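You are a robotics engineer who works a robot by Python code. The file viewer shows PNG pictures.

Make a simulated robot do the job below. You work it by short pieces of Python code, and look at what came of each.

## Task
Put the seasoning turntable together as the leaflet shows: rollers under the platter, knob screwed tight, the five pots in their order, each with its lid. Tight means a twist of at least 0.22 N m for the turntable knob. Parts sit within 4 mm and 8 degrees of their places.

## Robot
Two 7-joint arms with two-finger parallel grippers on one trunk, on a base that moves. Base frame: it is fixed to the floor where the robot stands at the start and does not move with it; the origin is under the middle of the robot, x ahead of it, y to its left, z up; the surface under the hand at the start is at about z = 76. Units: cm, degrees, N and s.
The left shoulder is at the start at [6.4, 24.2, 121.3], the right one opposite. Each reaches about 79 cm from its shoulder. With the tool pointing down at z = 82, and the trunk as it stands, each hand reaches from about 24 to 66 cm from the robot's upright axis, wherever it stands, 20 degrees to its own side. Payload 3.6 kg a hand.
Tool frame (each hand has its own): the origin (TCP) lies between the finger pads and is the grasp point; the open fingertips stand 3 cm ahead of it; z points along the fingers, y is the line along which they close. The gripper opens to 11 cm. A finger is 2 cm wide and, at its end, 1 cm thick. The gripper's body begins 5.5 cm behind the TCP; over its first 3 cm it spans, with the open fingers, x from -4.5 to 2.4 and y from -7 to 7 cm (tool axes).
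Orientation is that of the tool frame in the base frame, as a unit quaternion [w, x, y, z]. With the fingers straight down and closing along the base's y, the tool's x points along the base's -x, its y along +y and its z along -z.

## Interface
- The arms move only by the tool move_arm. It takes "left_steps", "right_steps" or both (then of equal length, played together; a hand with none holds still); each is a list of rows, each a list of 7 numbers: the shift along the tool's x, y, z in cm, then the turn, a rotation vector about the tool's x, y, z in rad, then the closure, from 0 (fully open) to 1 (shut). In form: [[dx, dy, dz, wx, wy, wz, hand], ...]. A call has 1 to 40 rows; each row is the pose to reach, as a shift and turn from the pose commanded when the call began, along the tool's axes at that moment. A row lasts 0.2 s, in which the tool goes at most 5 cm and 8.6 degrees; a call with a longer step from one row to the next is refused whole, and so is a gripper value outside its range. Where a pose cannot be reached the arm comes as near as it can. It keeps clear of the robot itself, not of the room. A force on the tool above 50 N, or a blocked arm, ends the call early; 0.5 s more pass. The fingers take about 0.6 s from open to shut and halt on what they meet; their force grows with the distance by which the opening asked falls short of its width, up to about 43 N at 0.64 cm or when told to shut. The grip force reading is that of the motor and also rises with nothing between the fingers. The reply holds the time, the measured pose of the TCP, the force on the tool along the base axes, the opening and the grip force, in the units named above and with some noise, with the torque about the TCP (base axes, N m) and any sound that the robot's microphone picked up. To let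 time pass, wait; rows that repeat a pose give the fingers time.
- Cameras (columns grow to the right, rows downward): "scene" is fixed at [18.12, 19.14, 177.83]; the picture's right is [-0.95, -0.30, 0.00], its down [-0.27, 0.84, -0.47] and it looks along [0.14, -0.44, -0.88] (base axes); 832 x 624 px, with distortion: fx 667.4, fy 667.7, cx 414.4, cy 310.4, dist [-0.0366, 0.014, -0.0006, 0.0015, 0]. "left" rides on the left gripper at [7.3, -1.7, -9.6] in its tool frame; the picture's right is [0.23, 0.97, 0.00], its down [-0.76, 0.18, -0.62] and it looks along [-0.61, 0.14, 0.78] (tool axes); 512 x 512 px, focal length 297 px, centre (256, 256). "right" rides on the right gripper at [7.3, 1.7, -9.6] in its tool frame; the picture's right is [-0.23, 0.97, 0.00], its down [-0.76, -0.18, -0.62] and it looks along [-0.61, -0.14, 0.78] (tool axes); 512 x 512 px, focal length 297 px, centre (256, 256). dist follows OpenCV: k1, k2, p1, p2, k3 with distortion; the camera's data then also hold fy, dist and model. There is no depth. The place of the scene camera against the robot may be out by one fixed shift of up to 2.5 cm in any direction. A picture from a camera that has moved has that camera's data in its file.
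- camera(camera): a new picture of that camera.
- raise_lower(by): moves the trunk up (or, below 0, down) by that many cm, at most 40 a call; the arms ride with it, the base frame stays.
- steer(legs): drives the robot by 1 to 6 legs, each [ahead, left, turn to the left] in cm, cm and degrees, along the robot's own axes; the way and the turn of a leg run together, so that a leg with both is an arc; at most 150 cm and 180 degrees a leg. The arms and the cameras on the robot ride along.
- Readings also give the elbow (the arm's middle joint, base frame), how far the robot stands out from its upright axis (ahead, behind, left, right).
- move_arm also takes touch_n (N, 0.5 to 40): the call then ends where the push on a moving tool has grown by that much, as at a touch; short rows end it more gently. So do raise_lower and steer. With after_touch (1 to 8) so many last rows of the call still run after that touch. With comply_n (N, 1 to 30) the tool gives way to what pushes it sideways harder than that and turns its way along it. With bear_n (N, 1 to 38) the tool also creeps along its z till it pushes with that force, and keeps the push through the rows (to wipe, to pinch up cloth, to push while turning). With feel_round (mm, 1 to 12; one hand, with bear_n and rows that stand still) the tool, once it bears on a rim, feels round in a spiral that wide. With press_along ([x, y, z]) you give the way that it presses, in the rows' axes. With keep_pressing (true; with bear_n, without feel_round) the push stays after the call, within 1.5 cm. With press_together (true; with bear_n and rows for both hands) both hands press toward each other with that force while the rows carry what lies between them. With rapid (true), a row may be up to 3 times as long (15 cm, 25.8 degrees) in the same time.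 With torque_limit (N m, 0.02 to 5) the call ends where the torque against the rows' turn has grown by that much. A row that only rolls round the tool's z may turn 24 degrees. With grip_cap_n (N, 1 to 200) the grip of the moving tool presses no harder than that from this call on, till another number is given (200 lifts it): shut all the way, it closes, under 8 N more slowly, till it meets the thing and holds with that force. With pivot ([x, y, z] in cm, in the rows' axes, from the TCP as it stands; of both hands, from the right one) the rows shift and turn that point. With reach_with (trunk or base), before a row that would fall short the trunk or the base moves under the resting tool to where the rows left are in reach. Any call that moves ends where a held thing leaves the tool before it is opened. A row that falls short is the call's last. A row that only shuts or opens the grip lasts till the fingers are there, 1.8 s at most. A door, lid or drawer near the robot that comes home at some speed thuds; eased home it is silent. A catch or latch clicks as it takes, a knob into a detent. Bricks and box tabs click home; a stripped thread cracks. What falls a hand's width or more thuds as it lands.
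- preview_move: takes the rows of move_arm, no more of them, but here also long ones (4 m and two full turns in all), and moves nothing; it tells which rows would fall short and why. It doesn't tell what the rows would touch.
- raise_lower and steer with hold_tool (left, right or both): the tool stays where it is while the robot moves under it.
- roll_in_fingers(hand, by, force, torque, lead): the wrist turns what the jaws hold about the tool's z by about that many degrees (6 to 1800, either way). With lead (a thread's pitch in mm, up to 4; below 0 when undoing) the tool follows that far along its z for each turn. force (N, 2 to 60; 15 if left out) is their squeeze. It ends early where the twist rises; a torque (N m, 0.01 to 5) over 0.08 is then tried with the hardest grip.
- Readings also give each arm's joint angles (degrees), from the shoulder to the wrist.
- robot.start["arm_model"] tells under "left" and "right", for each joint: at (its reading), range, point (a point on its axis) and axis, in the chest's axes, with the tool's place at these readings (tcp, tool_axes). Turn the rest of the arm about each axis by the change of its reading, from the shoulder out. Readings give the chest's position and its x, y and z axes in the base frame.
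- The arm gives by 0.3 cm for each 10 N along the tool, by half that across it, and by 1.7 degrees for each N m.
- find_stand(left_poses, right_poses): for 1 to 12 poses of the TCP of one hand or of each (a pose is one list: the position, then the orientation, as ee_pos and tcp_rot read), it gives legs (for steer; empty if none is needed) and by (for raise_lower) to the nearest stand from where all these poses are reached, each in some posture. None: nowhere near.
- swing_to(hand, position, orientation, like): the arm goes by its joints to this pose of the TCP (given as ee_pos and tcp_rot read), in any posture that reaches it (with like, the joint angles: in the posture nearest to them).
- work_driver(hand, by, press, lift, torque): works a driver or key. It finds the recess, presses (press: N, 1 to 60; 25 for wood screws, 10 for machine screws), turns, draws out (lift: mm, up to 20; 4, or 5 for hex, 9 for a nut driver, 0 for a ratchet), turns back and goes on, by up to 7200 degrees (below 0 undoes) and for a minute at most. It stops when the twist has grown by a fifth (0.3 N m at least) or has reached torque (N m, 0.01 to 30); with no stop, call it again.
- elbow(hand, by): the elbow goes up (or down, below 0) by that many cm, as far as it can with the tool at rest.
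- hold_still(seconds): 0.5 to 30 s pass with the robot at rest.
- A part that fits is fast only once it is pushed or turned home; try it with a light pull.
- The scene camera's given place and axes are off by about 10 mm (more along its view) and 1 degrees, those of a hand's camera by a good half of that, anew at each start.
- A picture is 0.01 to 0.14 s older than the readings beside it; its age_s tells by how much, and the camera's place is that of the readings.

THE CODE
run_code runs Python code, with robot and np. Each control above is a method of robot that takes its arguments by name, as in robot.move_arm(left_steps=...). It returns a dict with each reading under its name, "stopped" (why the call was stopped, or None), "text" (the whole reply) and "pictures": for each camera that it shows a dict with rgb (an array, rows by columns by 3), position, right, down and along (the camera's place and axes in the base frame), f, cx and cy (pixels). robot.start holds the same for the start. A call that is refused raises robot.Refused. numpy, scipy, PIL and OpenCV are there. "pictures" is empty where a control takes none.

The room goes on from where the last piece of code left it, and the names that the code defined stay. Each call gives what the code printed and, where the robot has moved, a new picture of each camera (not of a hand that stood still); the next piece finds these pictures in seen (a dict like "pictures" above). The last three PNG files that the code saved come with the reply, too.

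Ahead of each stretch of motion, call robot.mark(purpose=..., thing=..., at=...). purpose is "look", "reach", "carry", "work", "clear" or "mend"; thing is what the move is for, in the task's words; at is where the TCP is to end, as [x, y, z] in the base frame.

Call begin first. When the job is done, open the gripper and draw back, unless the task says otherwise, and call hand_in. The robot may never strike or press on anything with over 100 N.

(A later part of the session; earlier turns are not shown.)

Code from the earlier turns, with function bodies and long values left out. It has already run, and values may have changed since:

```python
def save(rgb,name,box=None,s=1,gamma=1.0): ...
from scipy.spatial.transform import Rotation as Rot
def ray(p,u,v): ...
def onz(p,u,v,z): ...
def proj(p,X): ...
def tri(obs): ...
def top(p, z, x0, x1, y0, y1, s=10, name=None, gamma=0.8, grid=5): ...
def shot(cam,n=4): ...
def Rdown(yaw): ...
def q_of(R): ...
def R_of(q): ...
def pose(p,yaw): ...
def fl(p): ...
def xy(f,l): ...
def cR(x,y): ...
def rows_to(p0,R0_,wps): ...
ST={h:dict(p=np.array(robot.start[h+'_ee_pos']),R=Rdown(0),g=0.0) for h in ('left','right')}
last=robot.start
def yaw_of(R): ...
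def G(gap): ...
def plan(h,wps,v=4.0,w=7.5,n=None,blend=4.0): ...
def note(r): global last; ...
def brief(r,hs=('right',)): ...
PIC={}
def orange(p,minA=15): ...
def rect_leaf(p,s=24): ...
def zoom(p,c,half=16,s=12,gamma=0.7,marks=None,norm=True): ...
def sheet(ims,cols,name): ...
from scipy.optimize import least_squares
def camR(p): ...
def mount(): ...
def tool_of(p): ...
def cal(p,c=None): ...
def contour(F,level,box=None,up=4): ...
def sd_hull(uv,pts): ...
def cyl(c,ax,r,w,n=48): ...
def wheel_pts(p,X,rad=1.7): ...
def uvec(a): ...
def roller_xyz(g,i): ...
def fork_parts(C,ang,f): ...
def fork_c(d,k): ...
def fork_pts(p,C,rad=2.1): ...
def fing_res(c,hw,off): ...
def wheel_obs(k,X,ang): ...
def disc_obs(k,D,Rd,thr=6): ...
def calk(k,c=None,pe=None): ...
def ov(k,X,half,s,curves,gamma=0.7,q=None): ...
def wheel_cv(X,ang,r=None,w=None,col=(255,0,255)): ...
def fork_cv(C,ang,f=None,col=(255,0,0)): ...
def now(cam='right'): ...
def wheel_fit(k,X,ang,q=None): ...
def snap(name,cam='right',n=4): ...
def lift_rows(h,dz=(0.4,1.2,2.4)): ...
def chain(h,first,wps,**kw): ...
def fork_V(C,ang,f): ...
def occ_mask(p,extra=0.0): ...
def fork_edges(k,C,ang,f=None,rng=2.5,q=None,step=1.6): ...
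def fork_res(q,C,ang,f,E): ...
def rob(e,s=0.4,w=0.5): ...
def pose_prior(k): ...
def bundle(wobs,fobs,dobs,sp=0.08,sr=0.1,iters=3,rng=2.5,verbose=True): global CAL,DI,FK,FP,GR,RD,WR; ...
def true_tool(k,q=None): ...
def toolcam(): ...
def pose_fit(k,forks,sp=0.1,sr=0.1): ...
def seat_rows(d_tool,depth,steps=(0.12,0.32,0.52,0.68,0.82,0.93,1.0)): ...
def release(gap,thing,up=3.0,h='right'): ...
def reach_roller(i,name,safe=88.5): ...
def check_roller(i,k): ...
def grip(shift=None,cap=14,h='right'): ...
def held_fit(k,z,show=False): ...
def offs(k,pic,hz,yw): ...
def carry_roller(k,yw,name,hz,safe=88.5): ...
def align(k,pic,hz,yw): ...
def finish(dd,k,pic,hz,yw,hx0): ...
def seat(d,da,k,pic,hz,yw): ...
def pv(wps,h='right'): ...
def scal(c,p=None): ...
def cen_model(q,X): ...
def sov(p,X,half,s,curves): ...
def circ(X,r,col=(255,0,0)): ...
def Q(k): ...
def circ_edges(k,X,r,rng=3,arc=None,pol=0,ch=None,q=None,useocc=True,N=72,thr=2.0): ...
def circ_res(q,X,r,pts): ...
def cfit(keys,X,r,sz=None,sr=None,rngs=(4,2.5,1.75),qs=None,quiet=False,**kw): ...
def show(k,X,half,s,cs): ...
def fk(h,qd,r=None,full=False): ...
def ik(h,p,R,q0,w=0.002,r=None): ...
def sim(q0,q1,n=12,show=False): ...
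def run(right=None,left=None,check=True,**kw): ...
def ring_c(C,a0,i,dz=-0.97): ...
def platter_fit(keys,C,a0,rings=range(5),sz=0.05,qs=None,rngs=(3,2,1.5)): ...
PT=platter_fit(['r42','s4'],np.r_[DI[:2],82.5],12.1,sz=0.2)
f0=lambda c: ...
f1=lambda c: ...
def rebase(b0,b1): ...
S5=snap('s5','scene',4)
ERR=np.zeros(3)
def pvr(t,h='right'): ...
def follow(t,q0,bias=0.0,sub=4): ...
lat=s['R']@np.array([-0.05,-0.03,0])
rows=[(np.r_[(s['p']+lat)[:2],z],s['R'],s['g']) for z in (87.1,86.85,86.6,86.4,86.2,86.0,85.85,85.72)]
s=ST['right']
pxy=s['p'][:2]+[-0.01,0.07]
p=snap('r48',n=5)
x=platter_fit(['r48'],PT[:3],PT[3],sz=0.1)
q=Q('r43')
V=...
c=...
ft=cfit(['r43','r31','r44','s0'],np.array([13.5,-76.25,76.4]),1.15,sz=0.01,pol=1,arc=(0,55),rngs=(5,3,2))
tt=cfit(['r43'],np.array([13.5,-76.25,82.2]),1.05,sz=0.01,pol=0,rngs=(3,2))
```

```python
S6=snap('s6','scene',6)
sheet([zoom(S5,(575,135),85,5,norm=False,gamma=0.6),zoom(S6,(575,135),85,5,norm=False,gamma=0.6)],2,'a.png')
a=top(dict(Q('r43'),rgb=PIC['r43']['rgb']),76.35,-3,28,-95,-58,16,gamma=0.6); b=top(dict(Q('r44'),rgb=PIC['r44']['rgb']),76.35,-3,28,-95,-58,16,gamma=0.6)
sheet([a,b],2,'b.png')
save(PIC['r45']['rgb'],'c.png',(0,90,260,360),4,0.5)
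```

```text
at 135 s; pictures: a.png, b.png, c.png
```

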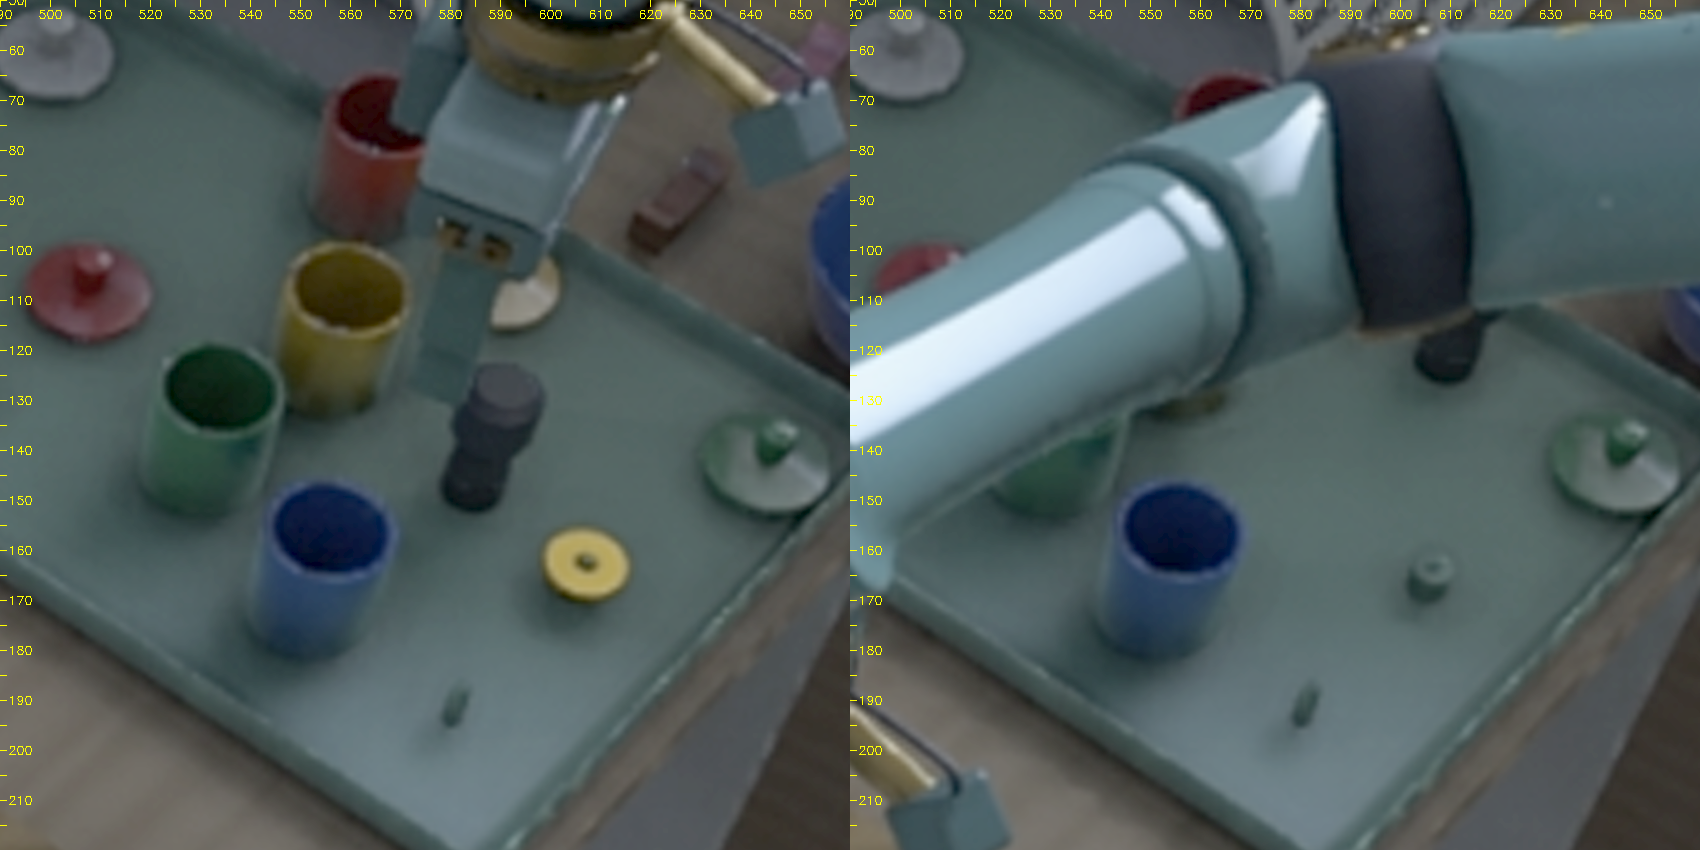

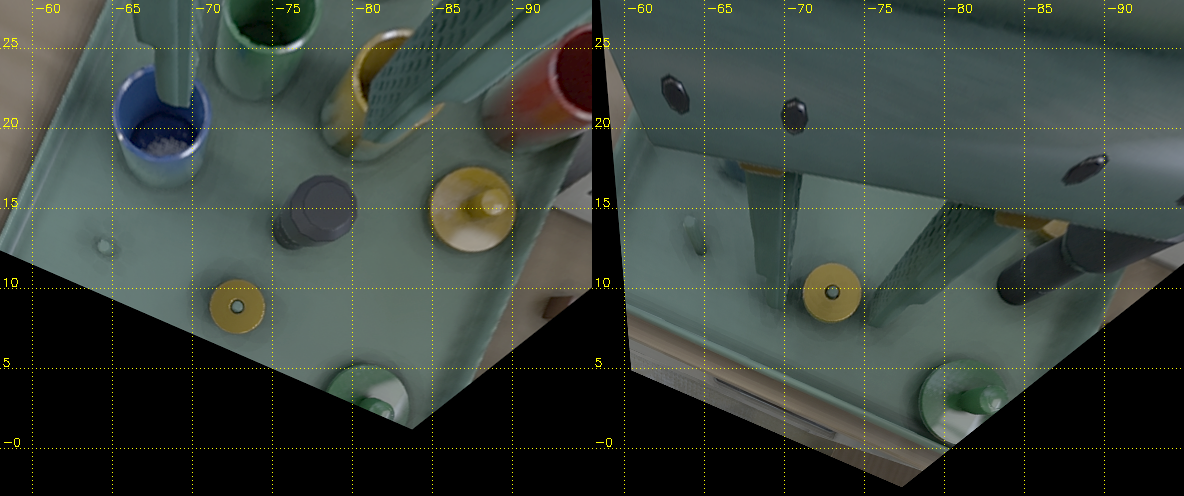

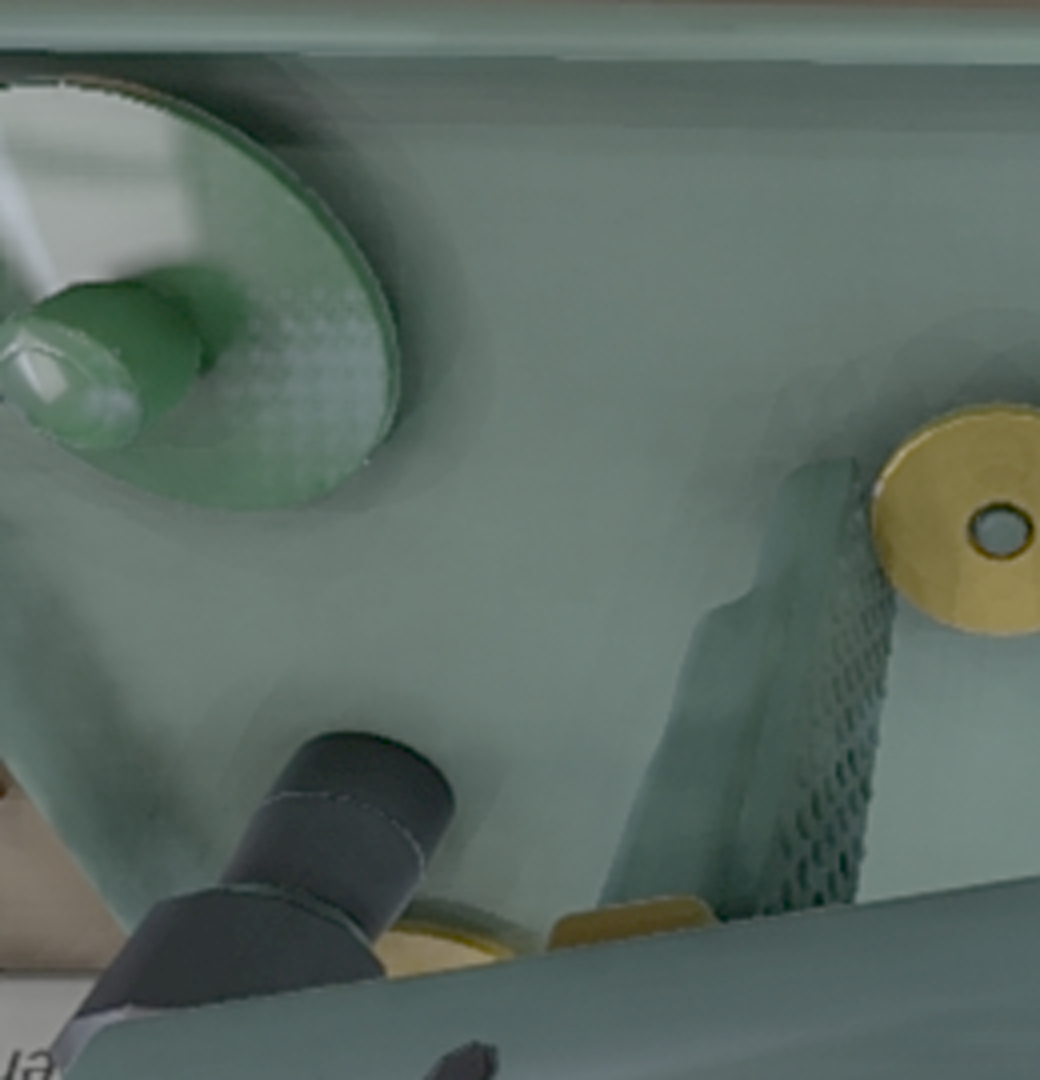

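```python
Q('r45')
ft=cfit(['r44','r45','s6'],np.array([10.2,-84.4,76.4]),1.2,sz=0.01,sr=0.05,pol=1,arc=(0,70),rngs=(6,3,2))
KN=np.r_[ft[:2],82.2]
def sim2(segs):
    keep=dict(ST['right']); q=np.array(last['right_joint angles'])
    try:
        for wps in segs:
            t=plan('right',wps); o=follow(t,q,sub=2); q=o[-1,:7]; ST['right'].update(p=t[-1][0],R=t[-1][1])
            print(len(t),'end',q.round(0),'elbow',fk('right',q,full=True)[2][3].round(0),'max j2 %.0f min j1 %.0f err %.2f'%(o[:,1].max(),o[:,0].min(),o[:,7].max()))
    finally: ST['right'].update(keep)
for y1,y2 in ((-10,100),(50,160),(80,200)):
    print(y1,y2)
    sim2([[([28,-45,91],-5,None),(KN+[1,3,8.5],y1,None),(KN+[0,0,6],y1,None)],[(KN+[0,0,0.7],y1,None)],[(KN+[0,0,4],y1,None),(KN+[1,6,8],y1+10,None),([17,-58,92],(y1+y2)/2,None),([29,-42,93],y2,None),([30.3,-41.1,91],y2,None)]])
```

```text
circle [ 10.127 -84.382  76.4     1.23 ] [('r44', 28, 0.41), ('r45', 28, 0.17), ('s6', 28, 0.41)]
-10 100
14 end [ 18. 110. -60. 116. 101. -45.  35.] elbow [ -8. -86. 130.] max j2 111 min j1 14 err 0.01
3 end [ 16. 101. -61. 110.  93. -44.  38.] elbow [ -7. -86. 125.] max j2 107 min j1 16 err 0.00
18 end [  54.   21.  -55.  102.  107. -142.   17.] elbow [ 15. -64. 102.] max j2 109 min j1 17 err 0.01
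50 160
14 end [ 13. 111. -56. 116. 102. -43. -26.] elbow [ -7. -85. 130.] max j2 112 min j1 2 err 0.03
3 end [ 10. 102. -57. 110.  94. -42. -23.] elbow [ -7. -86. 125.] max j2 109 min j1 10 err 0.00
18 end [  52.   19.  -53.  102.  108. -146.  -41.] elbow [ 14. -64. 101.] max j2 110 min j1 10 err 0.01
80 200
15 end [ -31.   48.   40.  116.  101. -122.  -43.] elbow [-18. -80. 105.] max j2 72 min j1 -33 err 0.02
3 end [ -26.   42.   34.  110.   89. -116.  -51.] elbow [-18. -77. 101.] max j2 46 min j1 -30 err 0.00
19 end [  45.   14.  -44.  102.  114. -164.  -73.] elbow [ 13. -61.  98.] max j2 63 min j1 -32 err 0.01
at 135 s; pictures: none, as the robot has not moved
```

```python
robot.mark(purpose='reach',thing='knob',at=[float(KN[0]),float(KN[1]),82.9])
r=run(plan('right',[([28,-45,91],-5,G(5.0)),(KN+[1,3,8.5],45,None),(KN+[0,0,5.5],45,None)]))
p=snap('r49',n=6); Q('r49'); tp,tR=true_tool('r49'); print((tp-ST['right']['p']).round(2))
sheet([show('r49',np.r_[KN[:2],80.5],50,10,[ft,np.r_[KN,1.12],np.r_[KN[:2],81.7,1.67]])],1,'a.png')
```

```text
right t 139.6 p [10.11, -84.34, 87.71] cmd [ 10.13 -84.38  87.7 ] yaw 44.9 zax [ 0.002 -0.004] F [-0.2, 0.4, 0.4] M [0.02, -0.01, 0.04] gap 4.98 gf 0.1 stop: None
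  | right joints allow a turn about the tool's z of: [250.0, -150.0]
   joints [7.2, 111.8, -52.8, 115.4, 101.6, -39.9, -21.0] elbow [-6.44, -85.16, 130.54]
[-0.01 -0.02  0.03]
at 140 s; pictures: scene, right, a.png
```

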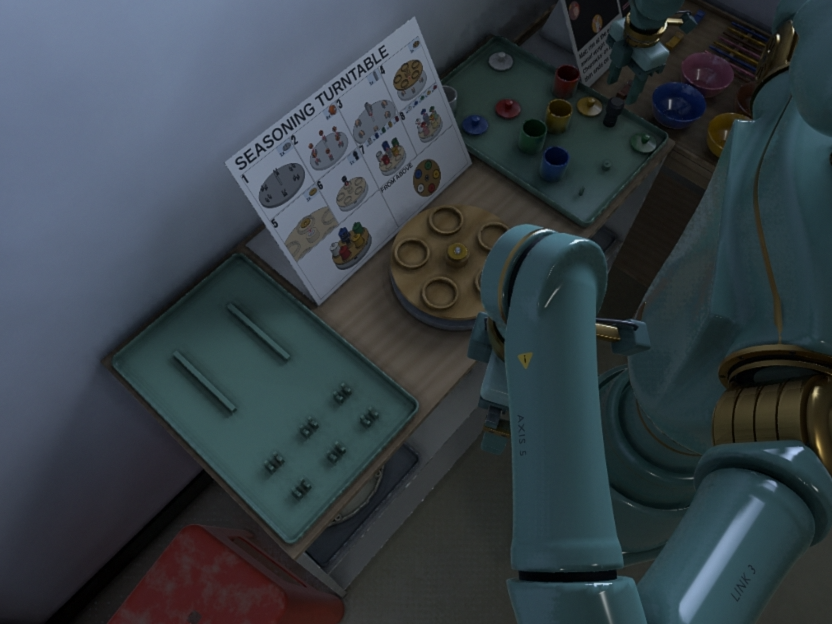

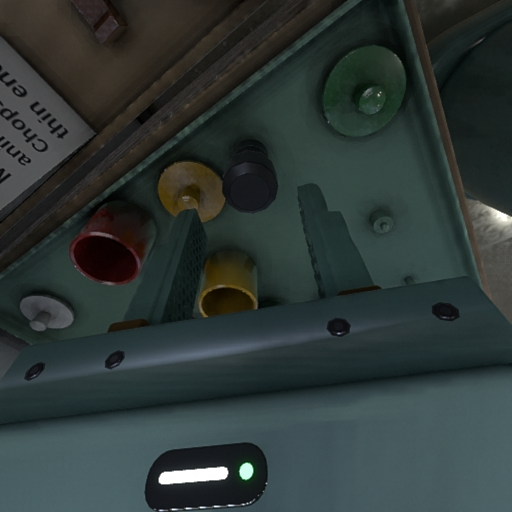

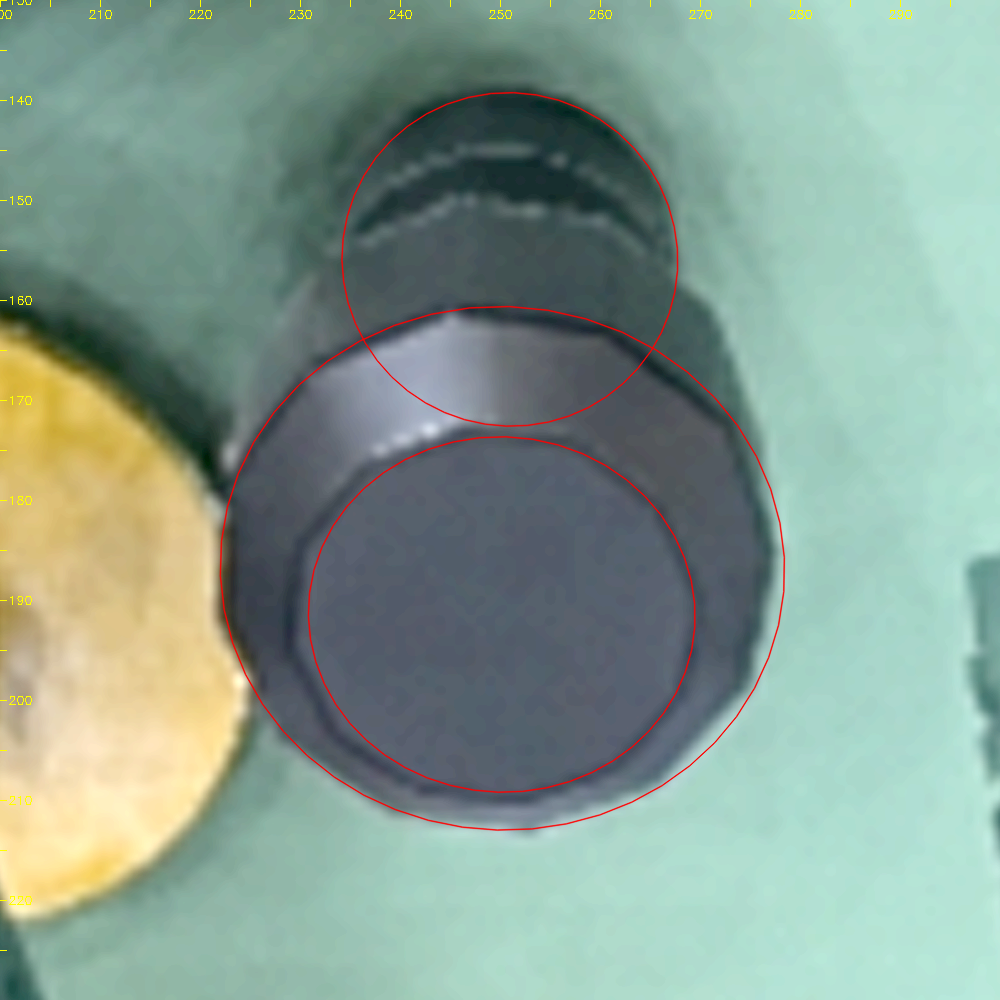

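```python
q=Q('r49'); V=np.array([(245.5,161.2),(260.5,163.3),(272.8,172.8),(277,185.5),(274.5,198.5),(252.5,213),(222.3,192),(223.3,178.5),(231.5,167)])
Y=onz(q,V[:,0],V[:,1],81.7); s_=least_squares(lambda x:np.hypot(*(Y[:,:2]-x[:2]).T)-x[2],[10,-84,1.6]).x; e=Y[:,:2]-s_[:2]
a0=np.degrees(np.angle(np.exp(12j*np.arctan2(e[:,1],e[:,0])).mean()))/12; print(s_.round(2),'vertex angle',a0)
yw=a0+15; yw=yw+30*np.round((48-yw)/30); print('yaw',yw)
KN=np.r_[0.5*(s_[:2]+KN[:2]),82.2]; g=np.r_[KN[:2],82.75]-ERR
t=plan('right',[(g+[0,0,1.5],yw,None)],v=2); t+=[(g+[0,0,z],t[-1][1],t[-1][2]) for z in (0.5,0)]
r=run(t); p=snap('r50',n=5); Q('r50'); tp,tR=true_tool('r50')
c=cfit(['r50'],np.r_[KN[:2],76.4],1.23,sz=0.05,sr=0.01,pol=1,arc=(0,80)); print('foot in tool',(tR.T@(c[:3]-tp)).round(3))
sheet([show('r50',np.r_[KN[:2],80.5],65,7,[c,np.r_[KN,1.15],np.r_[KN[:2],81.7,1.65]])],1,'a.png')
```

```text
[ 10.16 -84.41   1.65] vertex angle 8.663692344076752
yaw 53.66369234407675
right t 140.8 p [10.26, -84.41, 82.72] cmd [ 10.14 -84.4   82.75] yaw 53.2 zax [-0.004 -0.002] F [0.1, 0.8, 0.5] M [0.01, -0.04, -0.01] gap 4.98 gf 0.0 stop: None
  | right joints allow a turn about the tool's z of: [190.0, -140.0]
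   joints [4.9, 102.7, -52.1, 109.9, 94.0, -40.7, -25.9] elbow [-5.98, -86.46, 125.72]
circle [ 10.152 -84.515  76.405   1.232] [('r50', 29, 0.19)]
foot in tool [ 0.019 -0.037  6.351]
at 141 s; pictures: scene, right, a.png
```

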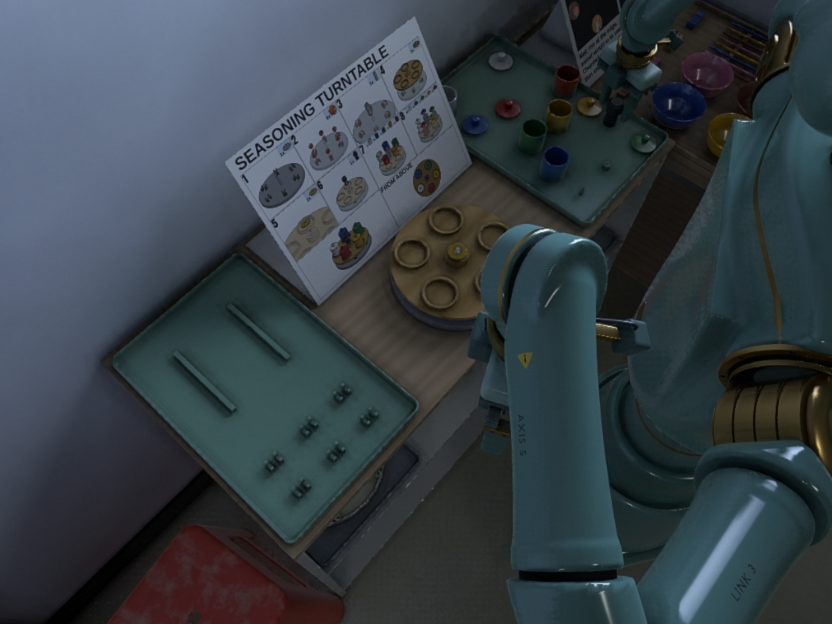

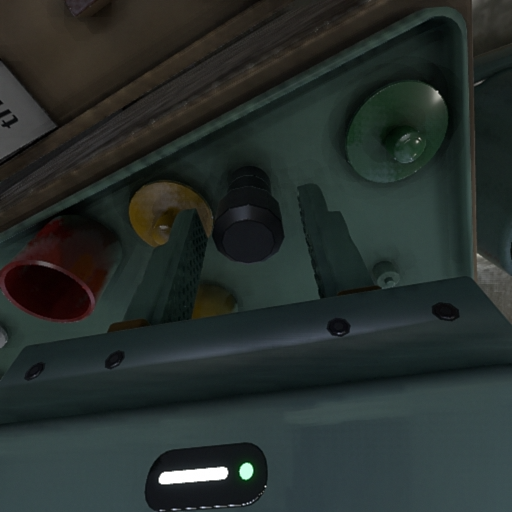

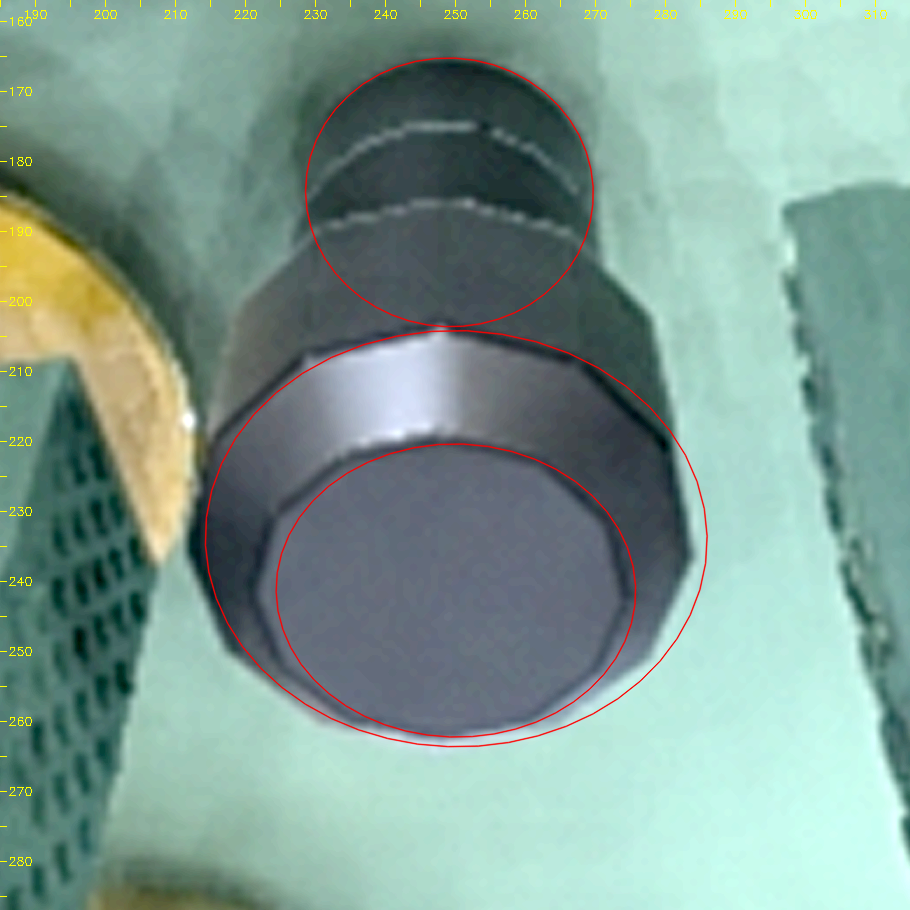

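```python
r=grip(cap=30); p=snap('r51',n=4)
POST=np.array([30.33,-41.12,83.8]); y2=175.; g=POST+[0,0,6.42+0.8]; p0=ST['right']['p']
t=chain('right',lift_rows('right',(0.4,1.2,2.6)),[(p0+[0.5,6,6.5],65,None),([16,-58,91.5],115,None),(g+[-1.2,-1.2,2.0],y2-5,None),(g+[0,0,0.9],y2,None)],blend=4); t+=[(g+[0,0,z],t[-1][1],t[-1][2]) for z in (0.35,0.1,0)]
o=follow(t,last['right_joint angles'],sub=2); print(len(t),o[::4].round(0),o[-1].round(0)); print(pvr(t))
if o[-1,1]<60 and abs(r['right_finger_gap']-3.1)<0.3:
    robot.mark(purpose='carry',thing='knob',at=[30.33,-41.12,90.1])
    r=run(t); p=snap('r52',n=6); Q('r52'); tp,tR=true_tool('r52'); print((tp-ST['right']['p']).round(2))
    x=platter_fit(['r52'],PT[:3],PT[3],sz=0.1)
    c=cfit(['r52'],tp+tR@[0,0,6.35],1.23,sz=0.02,sr=0.01,pol=1,arc=(0,80)); print('foot in tool',(tR.T@(c[:3]-tp)).round(3),'foot-hub',(tR.T@(c[:3]-x[:3])).round(3))
    sheet([show('r52',c,70,7,[c,np.r_[x[:3],2.0],np.r_[x[:2],82.9,1.6]])],1,'a.png')
```

```text
right t 141.8 p [10.17, -84.31, 82.74] cmd [ 10.14 -84.4   82.75] yaw 53.7 zax [-0.004 -0.   ] F [-1.0, -0.2, 1.0] M [0.03, 0.01, 0.0] gap 3.2 gf 27.8 stop: None
  | right joints allow a turn about the tool's z of: [190.0, -140.0]
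   joints [4.8, 102.5, -52.0, 109.8, 94.0, -41.0, -26.1] elbow [-6.04, -86.25, 125.52]
24 [[   5.  103.  -52.  110.   94.  -40.  -27.    0.]
 [   7.  111.  -49.  124.   93.  -44.  -23.    0.]
 [   5.   91.  -26.  138.   92.  -84.  -17.    0.]
 [  35.   57.  -44.  137.  108. -129.  -11.    0.]
 [  50.   37.  -54.  122.  115. -143.  -27.    0.]
 [  52.   19.  -51.  103.  112. -151.  -53.    0.]] [  50.   18.  -50.  102.  110. -151.  -54.    0.]
every row is in reach
right t 146.8 p [30.28, -41.11, 90.91] cmd [ 30.33 -41.12  91.02] yaw 175.0 zax [ 0.002 -0.004] F [-0.2, -0.7, -0.9] M [0.04, 0.02, -0.01] gap 3.2 gf 27.8 stop: None
  | right joints allow a turn about the tool's z of: [240.0, -120.0]
   joints [54.7, 21.2, -56.8, 101.9, 106.8, -140.4, -58.6] elbow [15.04, -64.71, 102.34]
[-0.07  0.   -0.04]
platter [ 30.23 -41.21  82.53  12.36] 235 res 0.22
circle [ 30.216 -41.104  84.634   1.227] [('r52', 31, 0.22)]
foot in tool [-0.059 -0.041  6.35 ] foot-hub [-0.022 -0.092 -2.108]
at 147 s; pictures: scene, right, a.png
```

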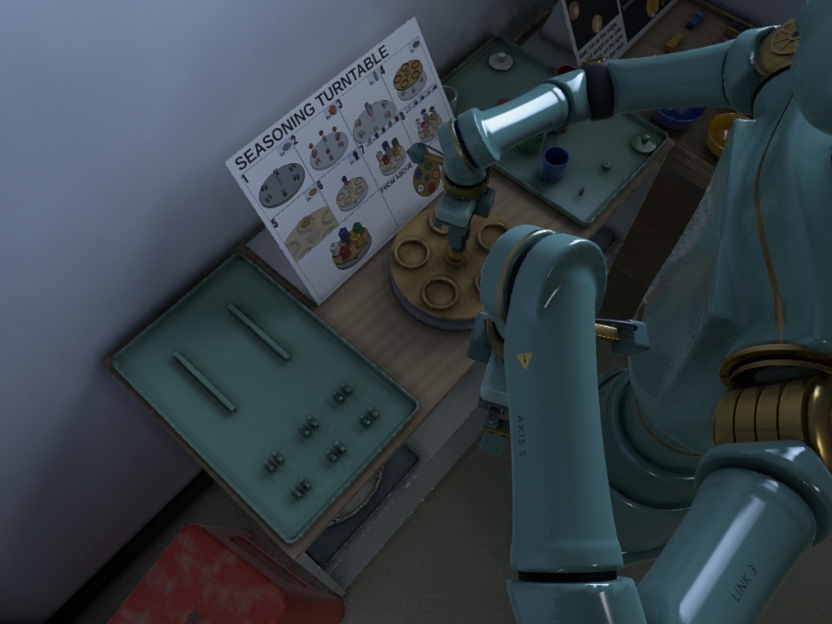

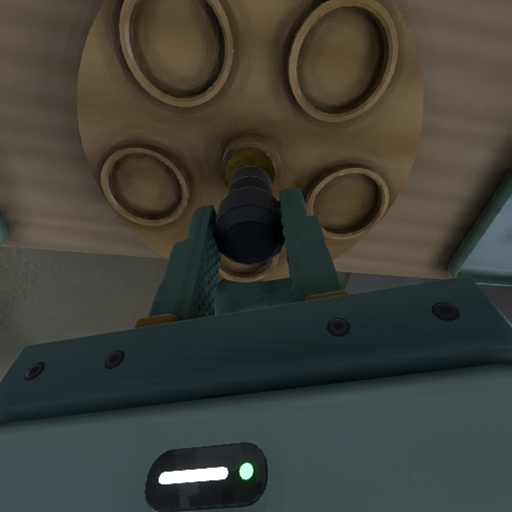

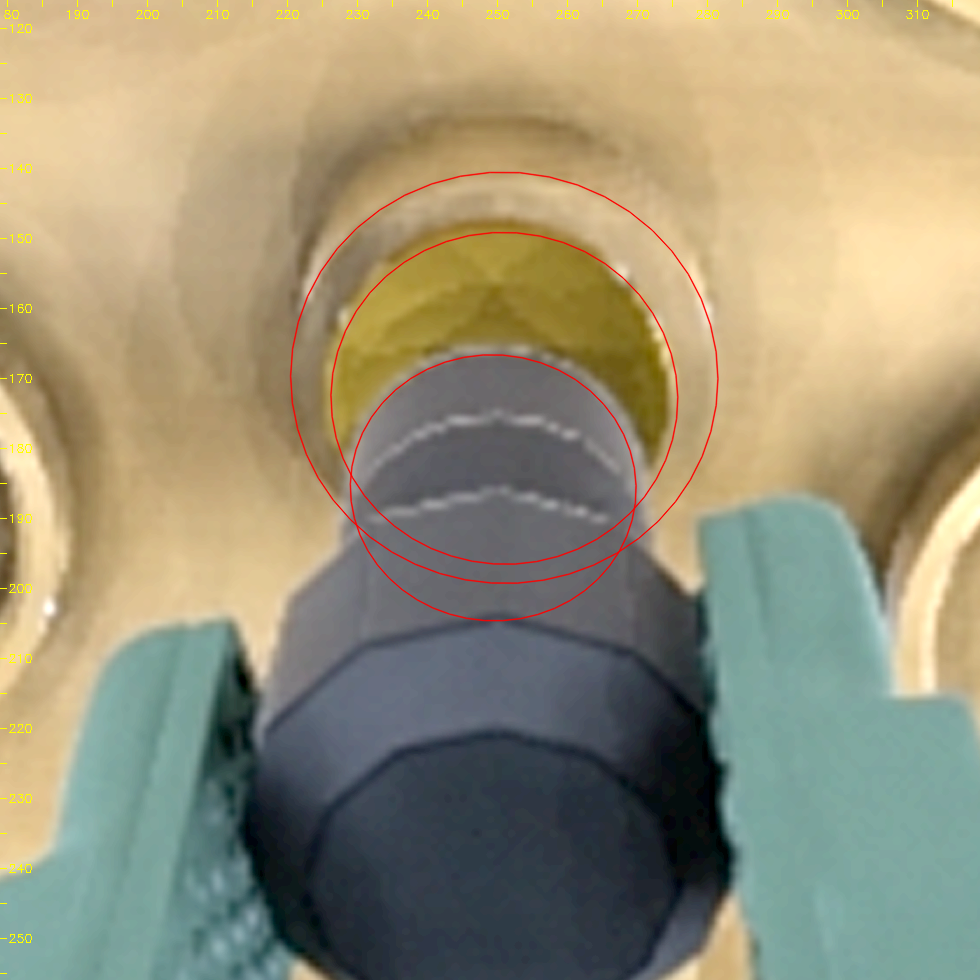

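```python
s=ST['right']; pxy=s['p'][:2]
r=run([(np.r_[pxy,z],s['R'],s['g']) for z in np.arange(90.75,89.35,-0.17)],touch_n=4)
p=snap('r53',n=4); Q('r53'); print(true_tool('r53')[0].round(2)); sheet([zoom(p,(250,200),70,6)],1,'a.png')
```

```text
right t 148.8 p [30.34, -41.1, 89.89] cmd [ 30.33 -41.12  89.89] yaw 175.0 zax [-0.    -0.004] F [-1.6, -2.4, -2.0] M [-0.02, 0.05, -0.02] gap 3.2 gf 27.8 stop: stopped in row 7 (right hand): the force on the tool changed by as much as was asked; the commanded pose now lies on the row's line, as far along as the tool got
  | right joints allow a turn about the tool's z of: [240.0, -120.0] / stopped in row 7 (right hand): the force on the tool changed by as much as was asked; the commanded pose now lies on the row's line, as far along as the tool got
   joints [53.0, 20.6, -56.2, 100.7, 103.9, -139.3, -60.8] elbow [14.44, -63.98, 101.58]
[ 30.34 -41.11  89.88]
at 149 s; pictures: scene, right, a.png
```

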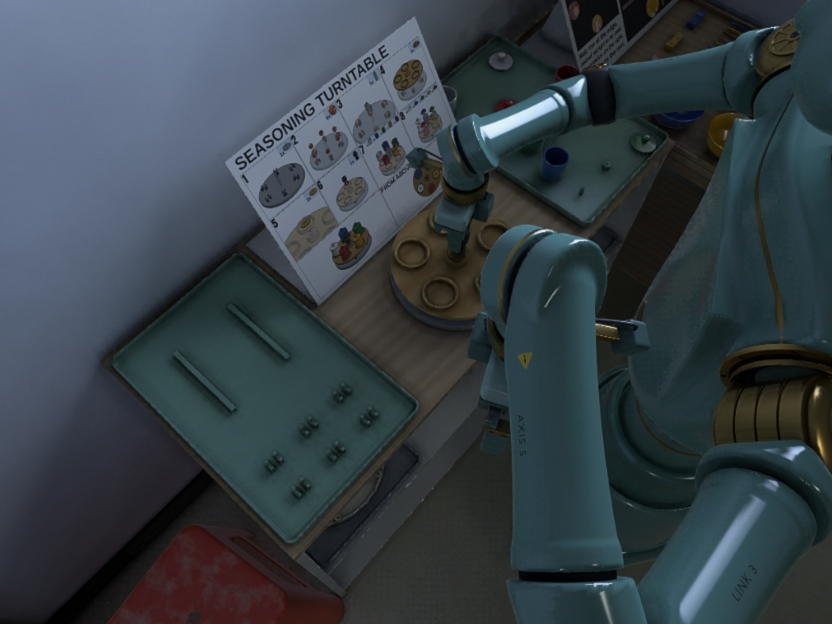

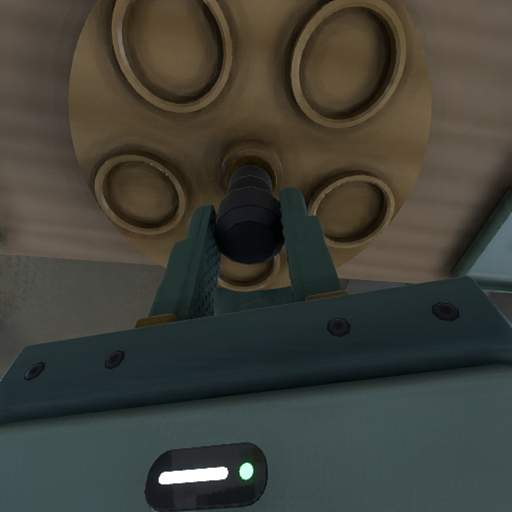

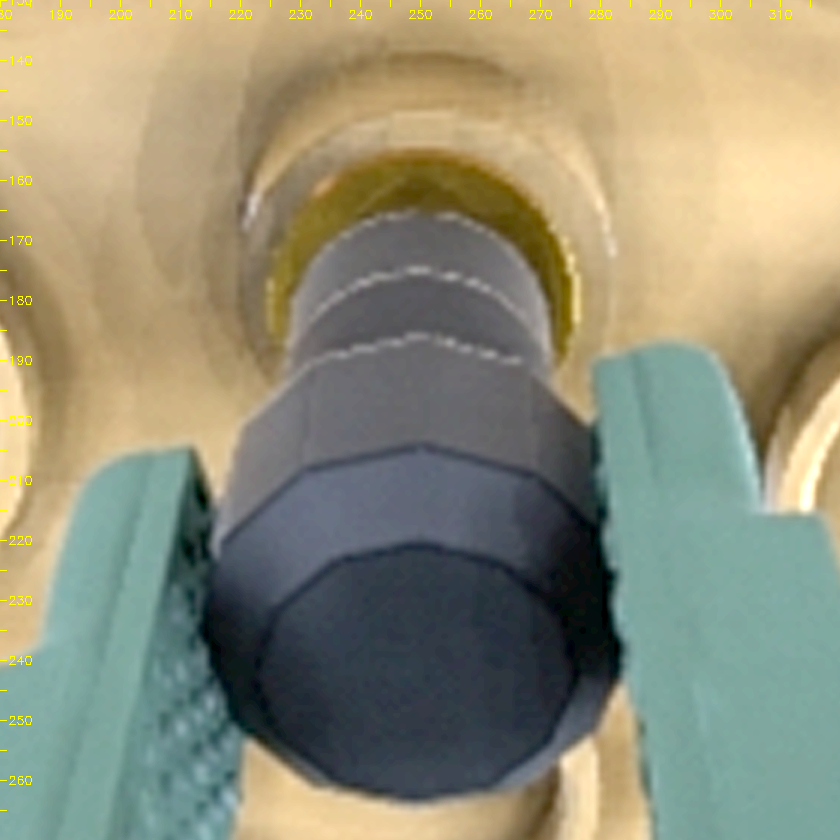

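```python
robot.mark(purpose='work',thing='knob',at=[30.33,-41.12,89.3])
def turn(angles,dz=None,g=1.0,**kw):
    s=ST['right']; rows=[[0,0,0 if dz is None else float(dz*a/360),0,0,float(np.radians(a)),g] for a in angles]
    r=robot.move_arm(right_steps=rows,**kw); note(r); s['g']=g
    if r['stopped'] or 'out of reach' in r['text']:
        s['R']=Rdown(yaw_of(R_of(r['right_tcp_rot']))); s['p']=np.r_[s['p'][:2],r['right_ee_pos'][2]]
    else:
        s['R']=s['R']@Rot.from_rotvec([0,0,np.radians(angles[-1])]).as_matrix()
        s['p']=np.r_[s['p'][:2],r['right_ee_pos'][2]] if kw.get('bear_n') else s['p']-[0,0,rows[-1][2]]
    brief(r); print('   joints',r['right_joint angles']); return r
r=turn([5,15]+list(range(30,211,15)),bear_n=5,torque_limit=0.25)
p=snap('r54',n=4); Q('r54'); print(true_tool('r54')[0].round(2)); x=platter_fit(['r54'],PT[:3],PT[3],sz=0.1); sheet([zoom(p,(250,200),70,6)],1,'a.png')
```

```text
right t 152.2 p [30.38, -40.96, 89.75] cmd [ 30.33 -41.12  89.75] yaw -34.7 zax [-0.003 -0.001] F [-4.3, -4.0, 5.6] M [0.19, 0.04, 0.02] gap 3.2 gf 28.0 stop: None
  | right joints allow a turn about the tool's z of: [30.0, -330.0]
   joints [71.8, 27.5, -80.9, 100.6, 103.9, -111.1, 141.5]
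[ 30.3  -41.02  89.8 ]
platter [ 30.33 -41.16  82.54  12.25] 221 res 0.22
at 152 s; pictures: scene, right, a.png
```

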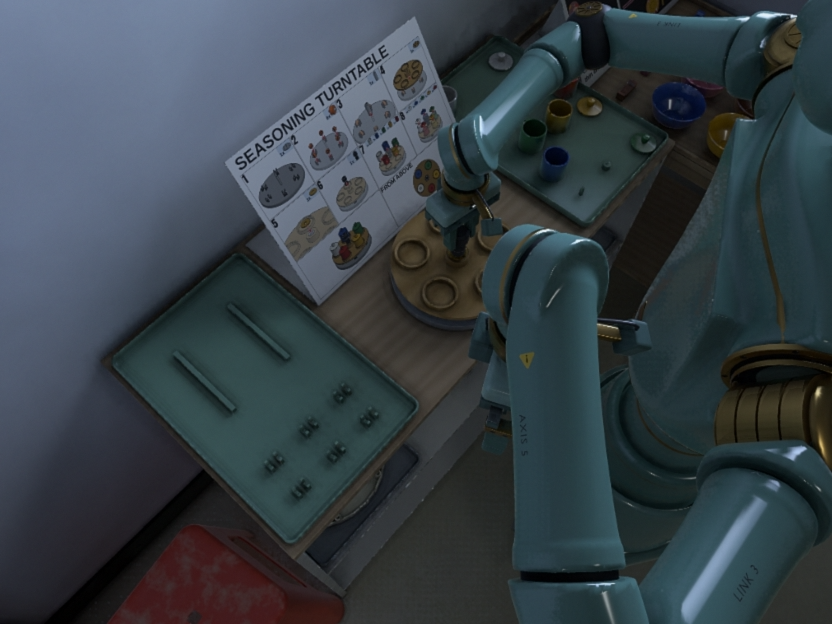

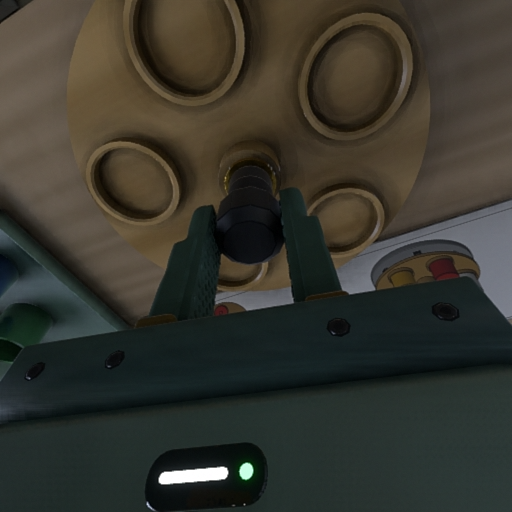

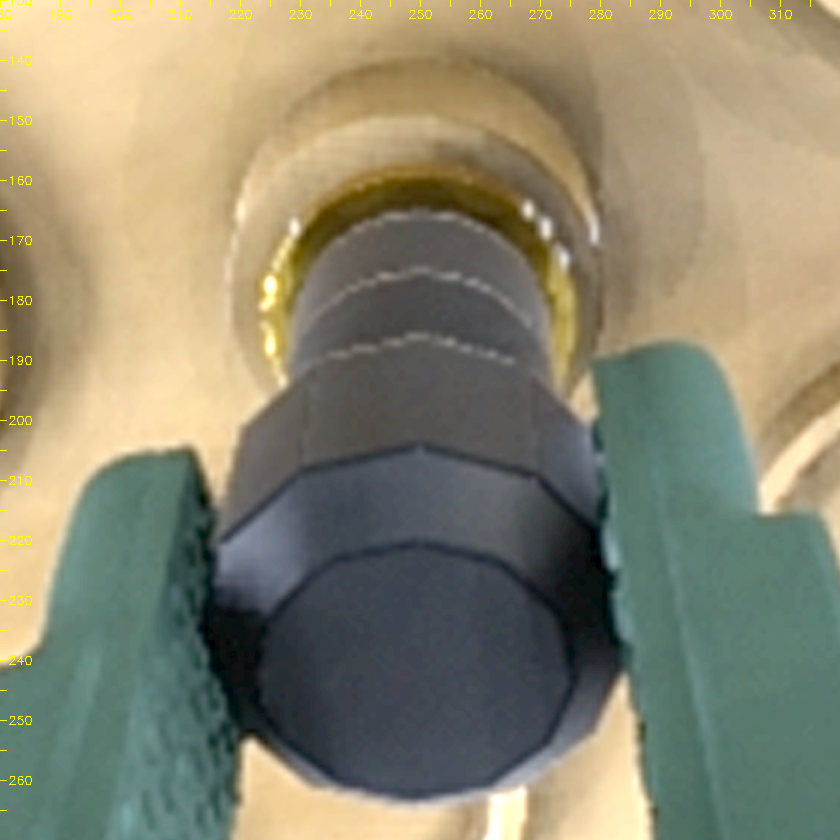

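```python
s=ST['right']; d=s['R'].T@np.array([-0.045,-0.05,0.1]); go=G(4.3)
rows=[[0,0,0,0,0,0,go],list(map(float,d))+[0,0,0,go]]+[list(map(float,d))+[0,0,float(np.radians(-a)),go] for a in [12,34,57,80,103,126,149,172,195,218,241,264,286,300]]+[list(map(float,d))+[0,0,float(np.radians(-300)),1.0]]
print(robot.preview_move(right_steps=rows)['text'])
r=robot.move_arm(right_steps=rows); note(r); s['p']=np.array([30.285,-41.17,r['right_ee_pos'][2]]); s['R']=s['R']@Rot.from_rotvec([0,0,np.radians(-300)]).as_matrix(); brief(r); print(r['right_joint angles'])
if not r['stopped'] and abs(r['right_finger_gap']-3.2)<0.2:
    p=snap('r55',n=3)
    r=turn([5,15]+list(range(30,301,15)),bear_n=4,torque_limit=0.15)
    p=snap('r56',n=4); Q('r56'); print(true_tool('r56')[0].round(2)); x=platter_fit(['r56'],PT[:3],PT[3],sz=0.1); sheet([zoom(PIC['r55'],(250,200),70,6),zoom(p,(250,200),70,6)],2,'a.png')
```

```text
every row is in reach
right t 157.1 p [30.3, -41.14, 89.74] cmd [ 30.28 -41.17  89.74] yaw -94.9 zax [ 0.001 -0.004] F [1.6, -0.4, -0.2] M [-0.02, 0.18, -0.04] gap 3.2 gf 28.8 stop: None
  | right joints allow a turn about the tool's z of: [330.0, -30.0]
[52.5, 20.5, -55.9, 100.9, 103.5, -139.5, -151.3]
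right t 161.8 p [30.35, -41.09, 89.43] cmd [ 30.28 -41.17  89.43] yaw -35.2 zax [0. 0.] F [1.4, 0.7, 3.8] M [0.0, 0.02, 0.0] gap 3.2 gf 29.0 stop: None
  | right joints allow a turn about the tool's z of: [30.0, -320.0]
   joints [77.1, 28.1, -88.1, 100.9, 103.8, -103.8, 140.6]
[ 30.33 -41.1   89.54]
platter [ 30.36 -41.19  82.55  12.21] 212 res 0.20
at 162 s; pictures: scene, a.png
```

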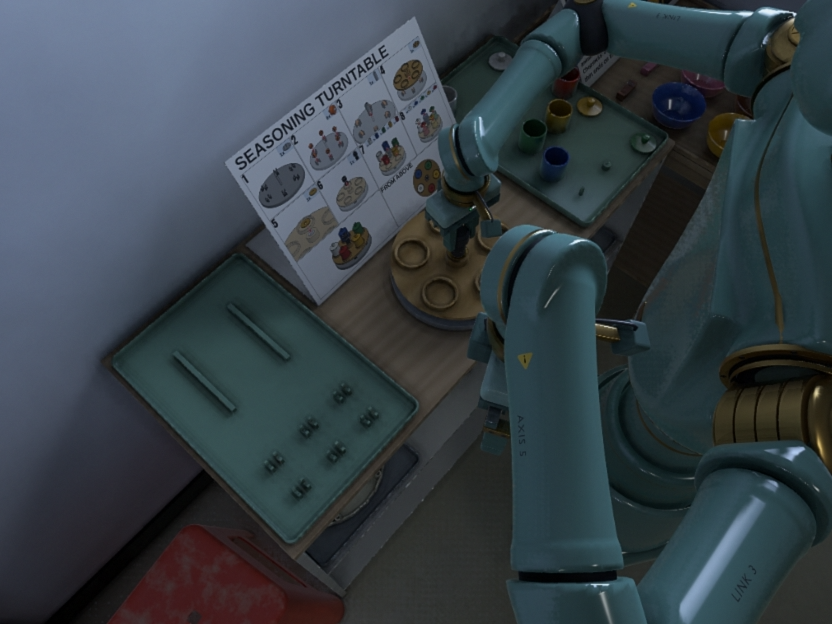

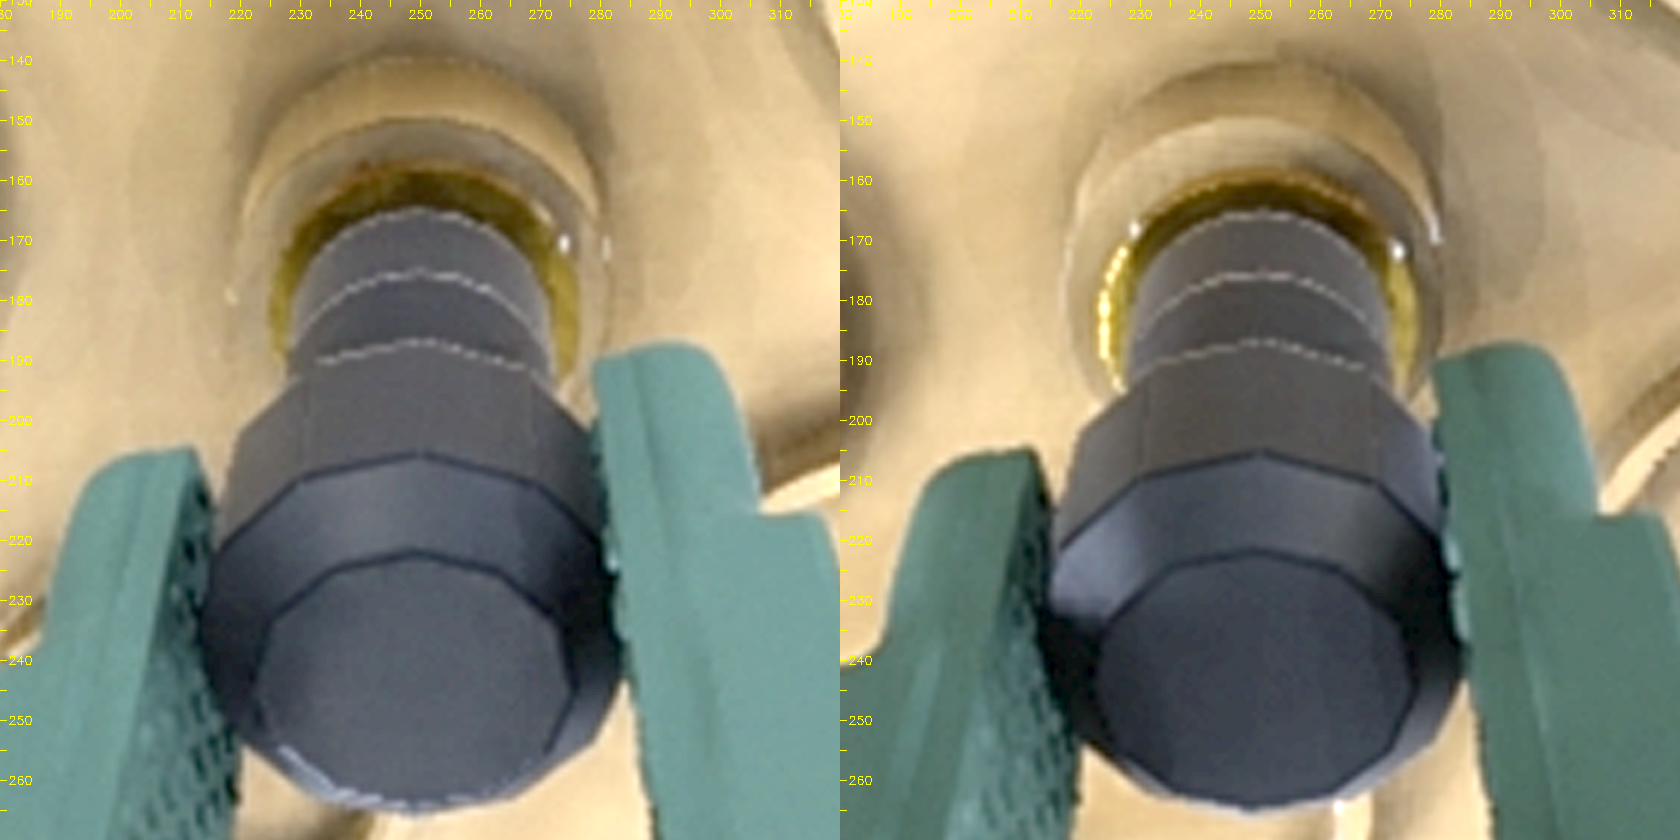

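```python
r=robot.roll_in_fingers(hand='right',by=900,force=25,torque=0.32,lead=2.5); note(r); print(r['text'])
ST['right'].update(p=np.array(r['right_ee_pos']),R=R_of(r['right_tcp_rot']),g=G(r['right_finger_gap']))
p=snap('r57',n=4); Q('r57'); print(true_tool('r57')[0].round(2)); x=platter_fit(['r57'],PT[:3],PT[3],sz=0.1,rngs=(5,3,2,1.5)); S7=snap('s7','scene',5)
sheet([zoom(p,(250,200),70,6),zoom(S7,(455,275),70,6)],2,'a.png')
```

```text
time_s: 217.9
left_ee_pos: [17.1, -6.22, 117.91]
left_tcp_rot: [-0.001, 0.002, 1.0, 0.0]
left_contact_force: [-0.4, -0.6, -0.3]
left_mean force: [-0.04, 0.14, -0.22]
left_moment: [0.01, 0.02, 0.02]
left_finger_gap: 11.0
left_grip_force: 0.0
left_joint angles: [133.2, 63.9, -94.4, 133.1, 163.9, -123.5, 114.1]
left_elbow: [5.69, 19.88, 130.99]
right_ee_pos: [30.29, -41.14, 89.19]
right_tcp_rot: [-0.006, 0.304, 0.953, 0.004]
right_contact_force: [0.7, 0.3, -0.2]
right_mean force: [0.26, 0.0, 0.0]
right_moment: [-0.03, -0.01, 0.0]
right_finger_gap: 4.88
right_grip_force: 0.1
right_joint angles: [91.2, 26.7, -106.7, 100.3, 106.4, -85.0, 135.3]
right_elbow: [20.72, -66.83, 117.77]
trunk travel left (down, up): [-32.9, 43.4]
robot x, y, heading: [-14.57, -31.27, -0.2]
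stands out: [50.0, 32.4, 57.1, 42.4]
chest position: [-9.81, -31.19, 121.55]
chest axes: [[0.9924, -0.0063, -0.1229], [0.0063, 1.0, -0.0001], [0.1229, -0.0007, 0.9924]]
fingers rolled: 900.0
strokes: 6
[ 30.27 -41.16  89.22]
platter [ 30.31 -41.21  82.54  12.23] 198 res 0.18
at 218 s; pictures: scene, right, a.png
```

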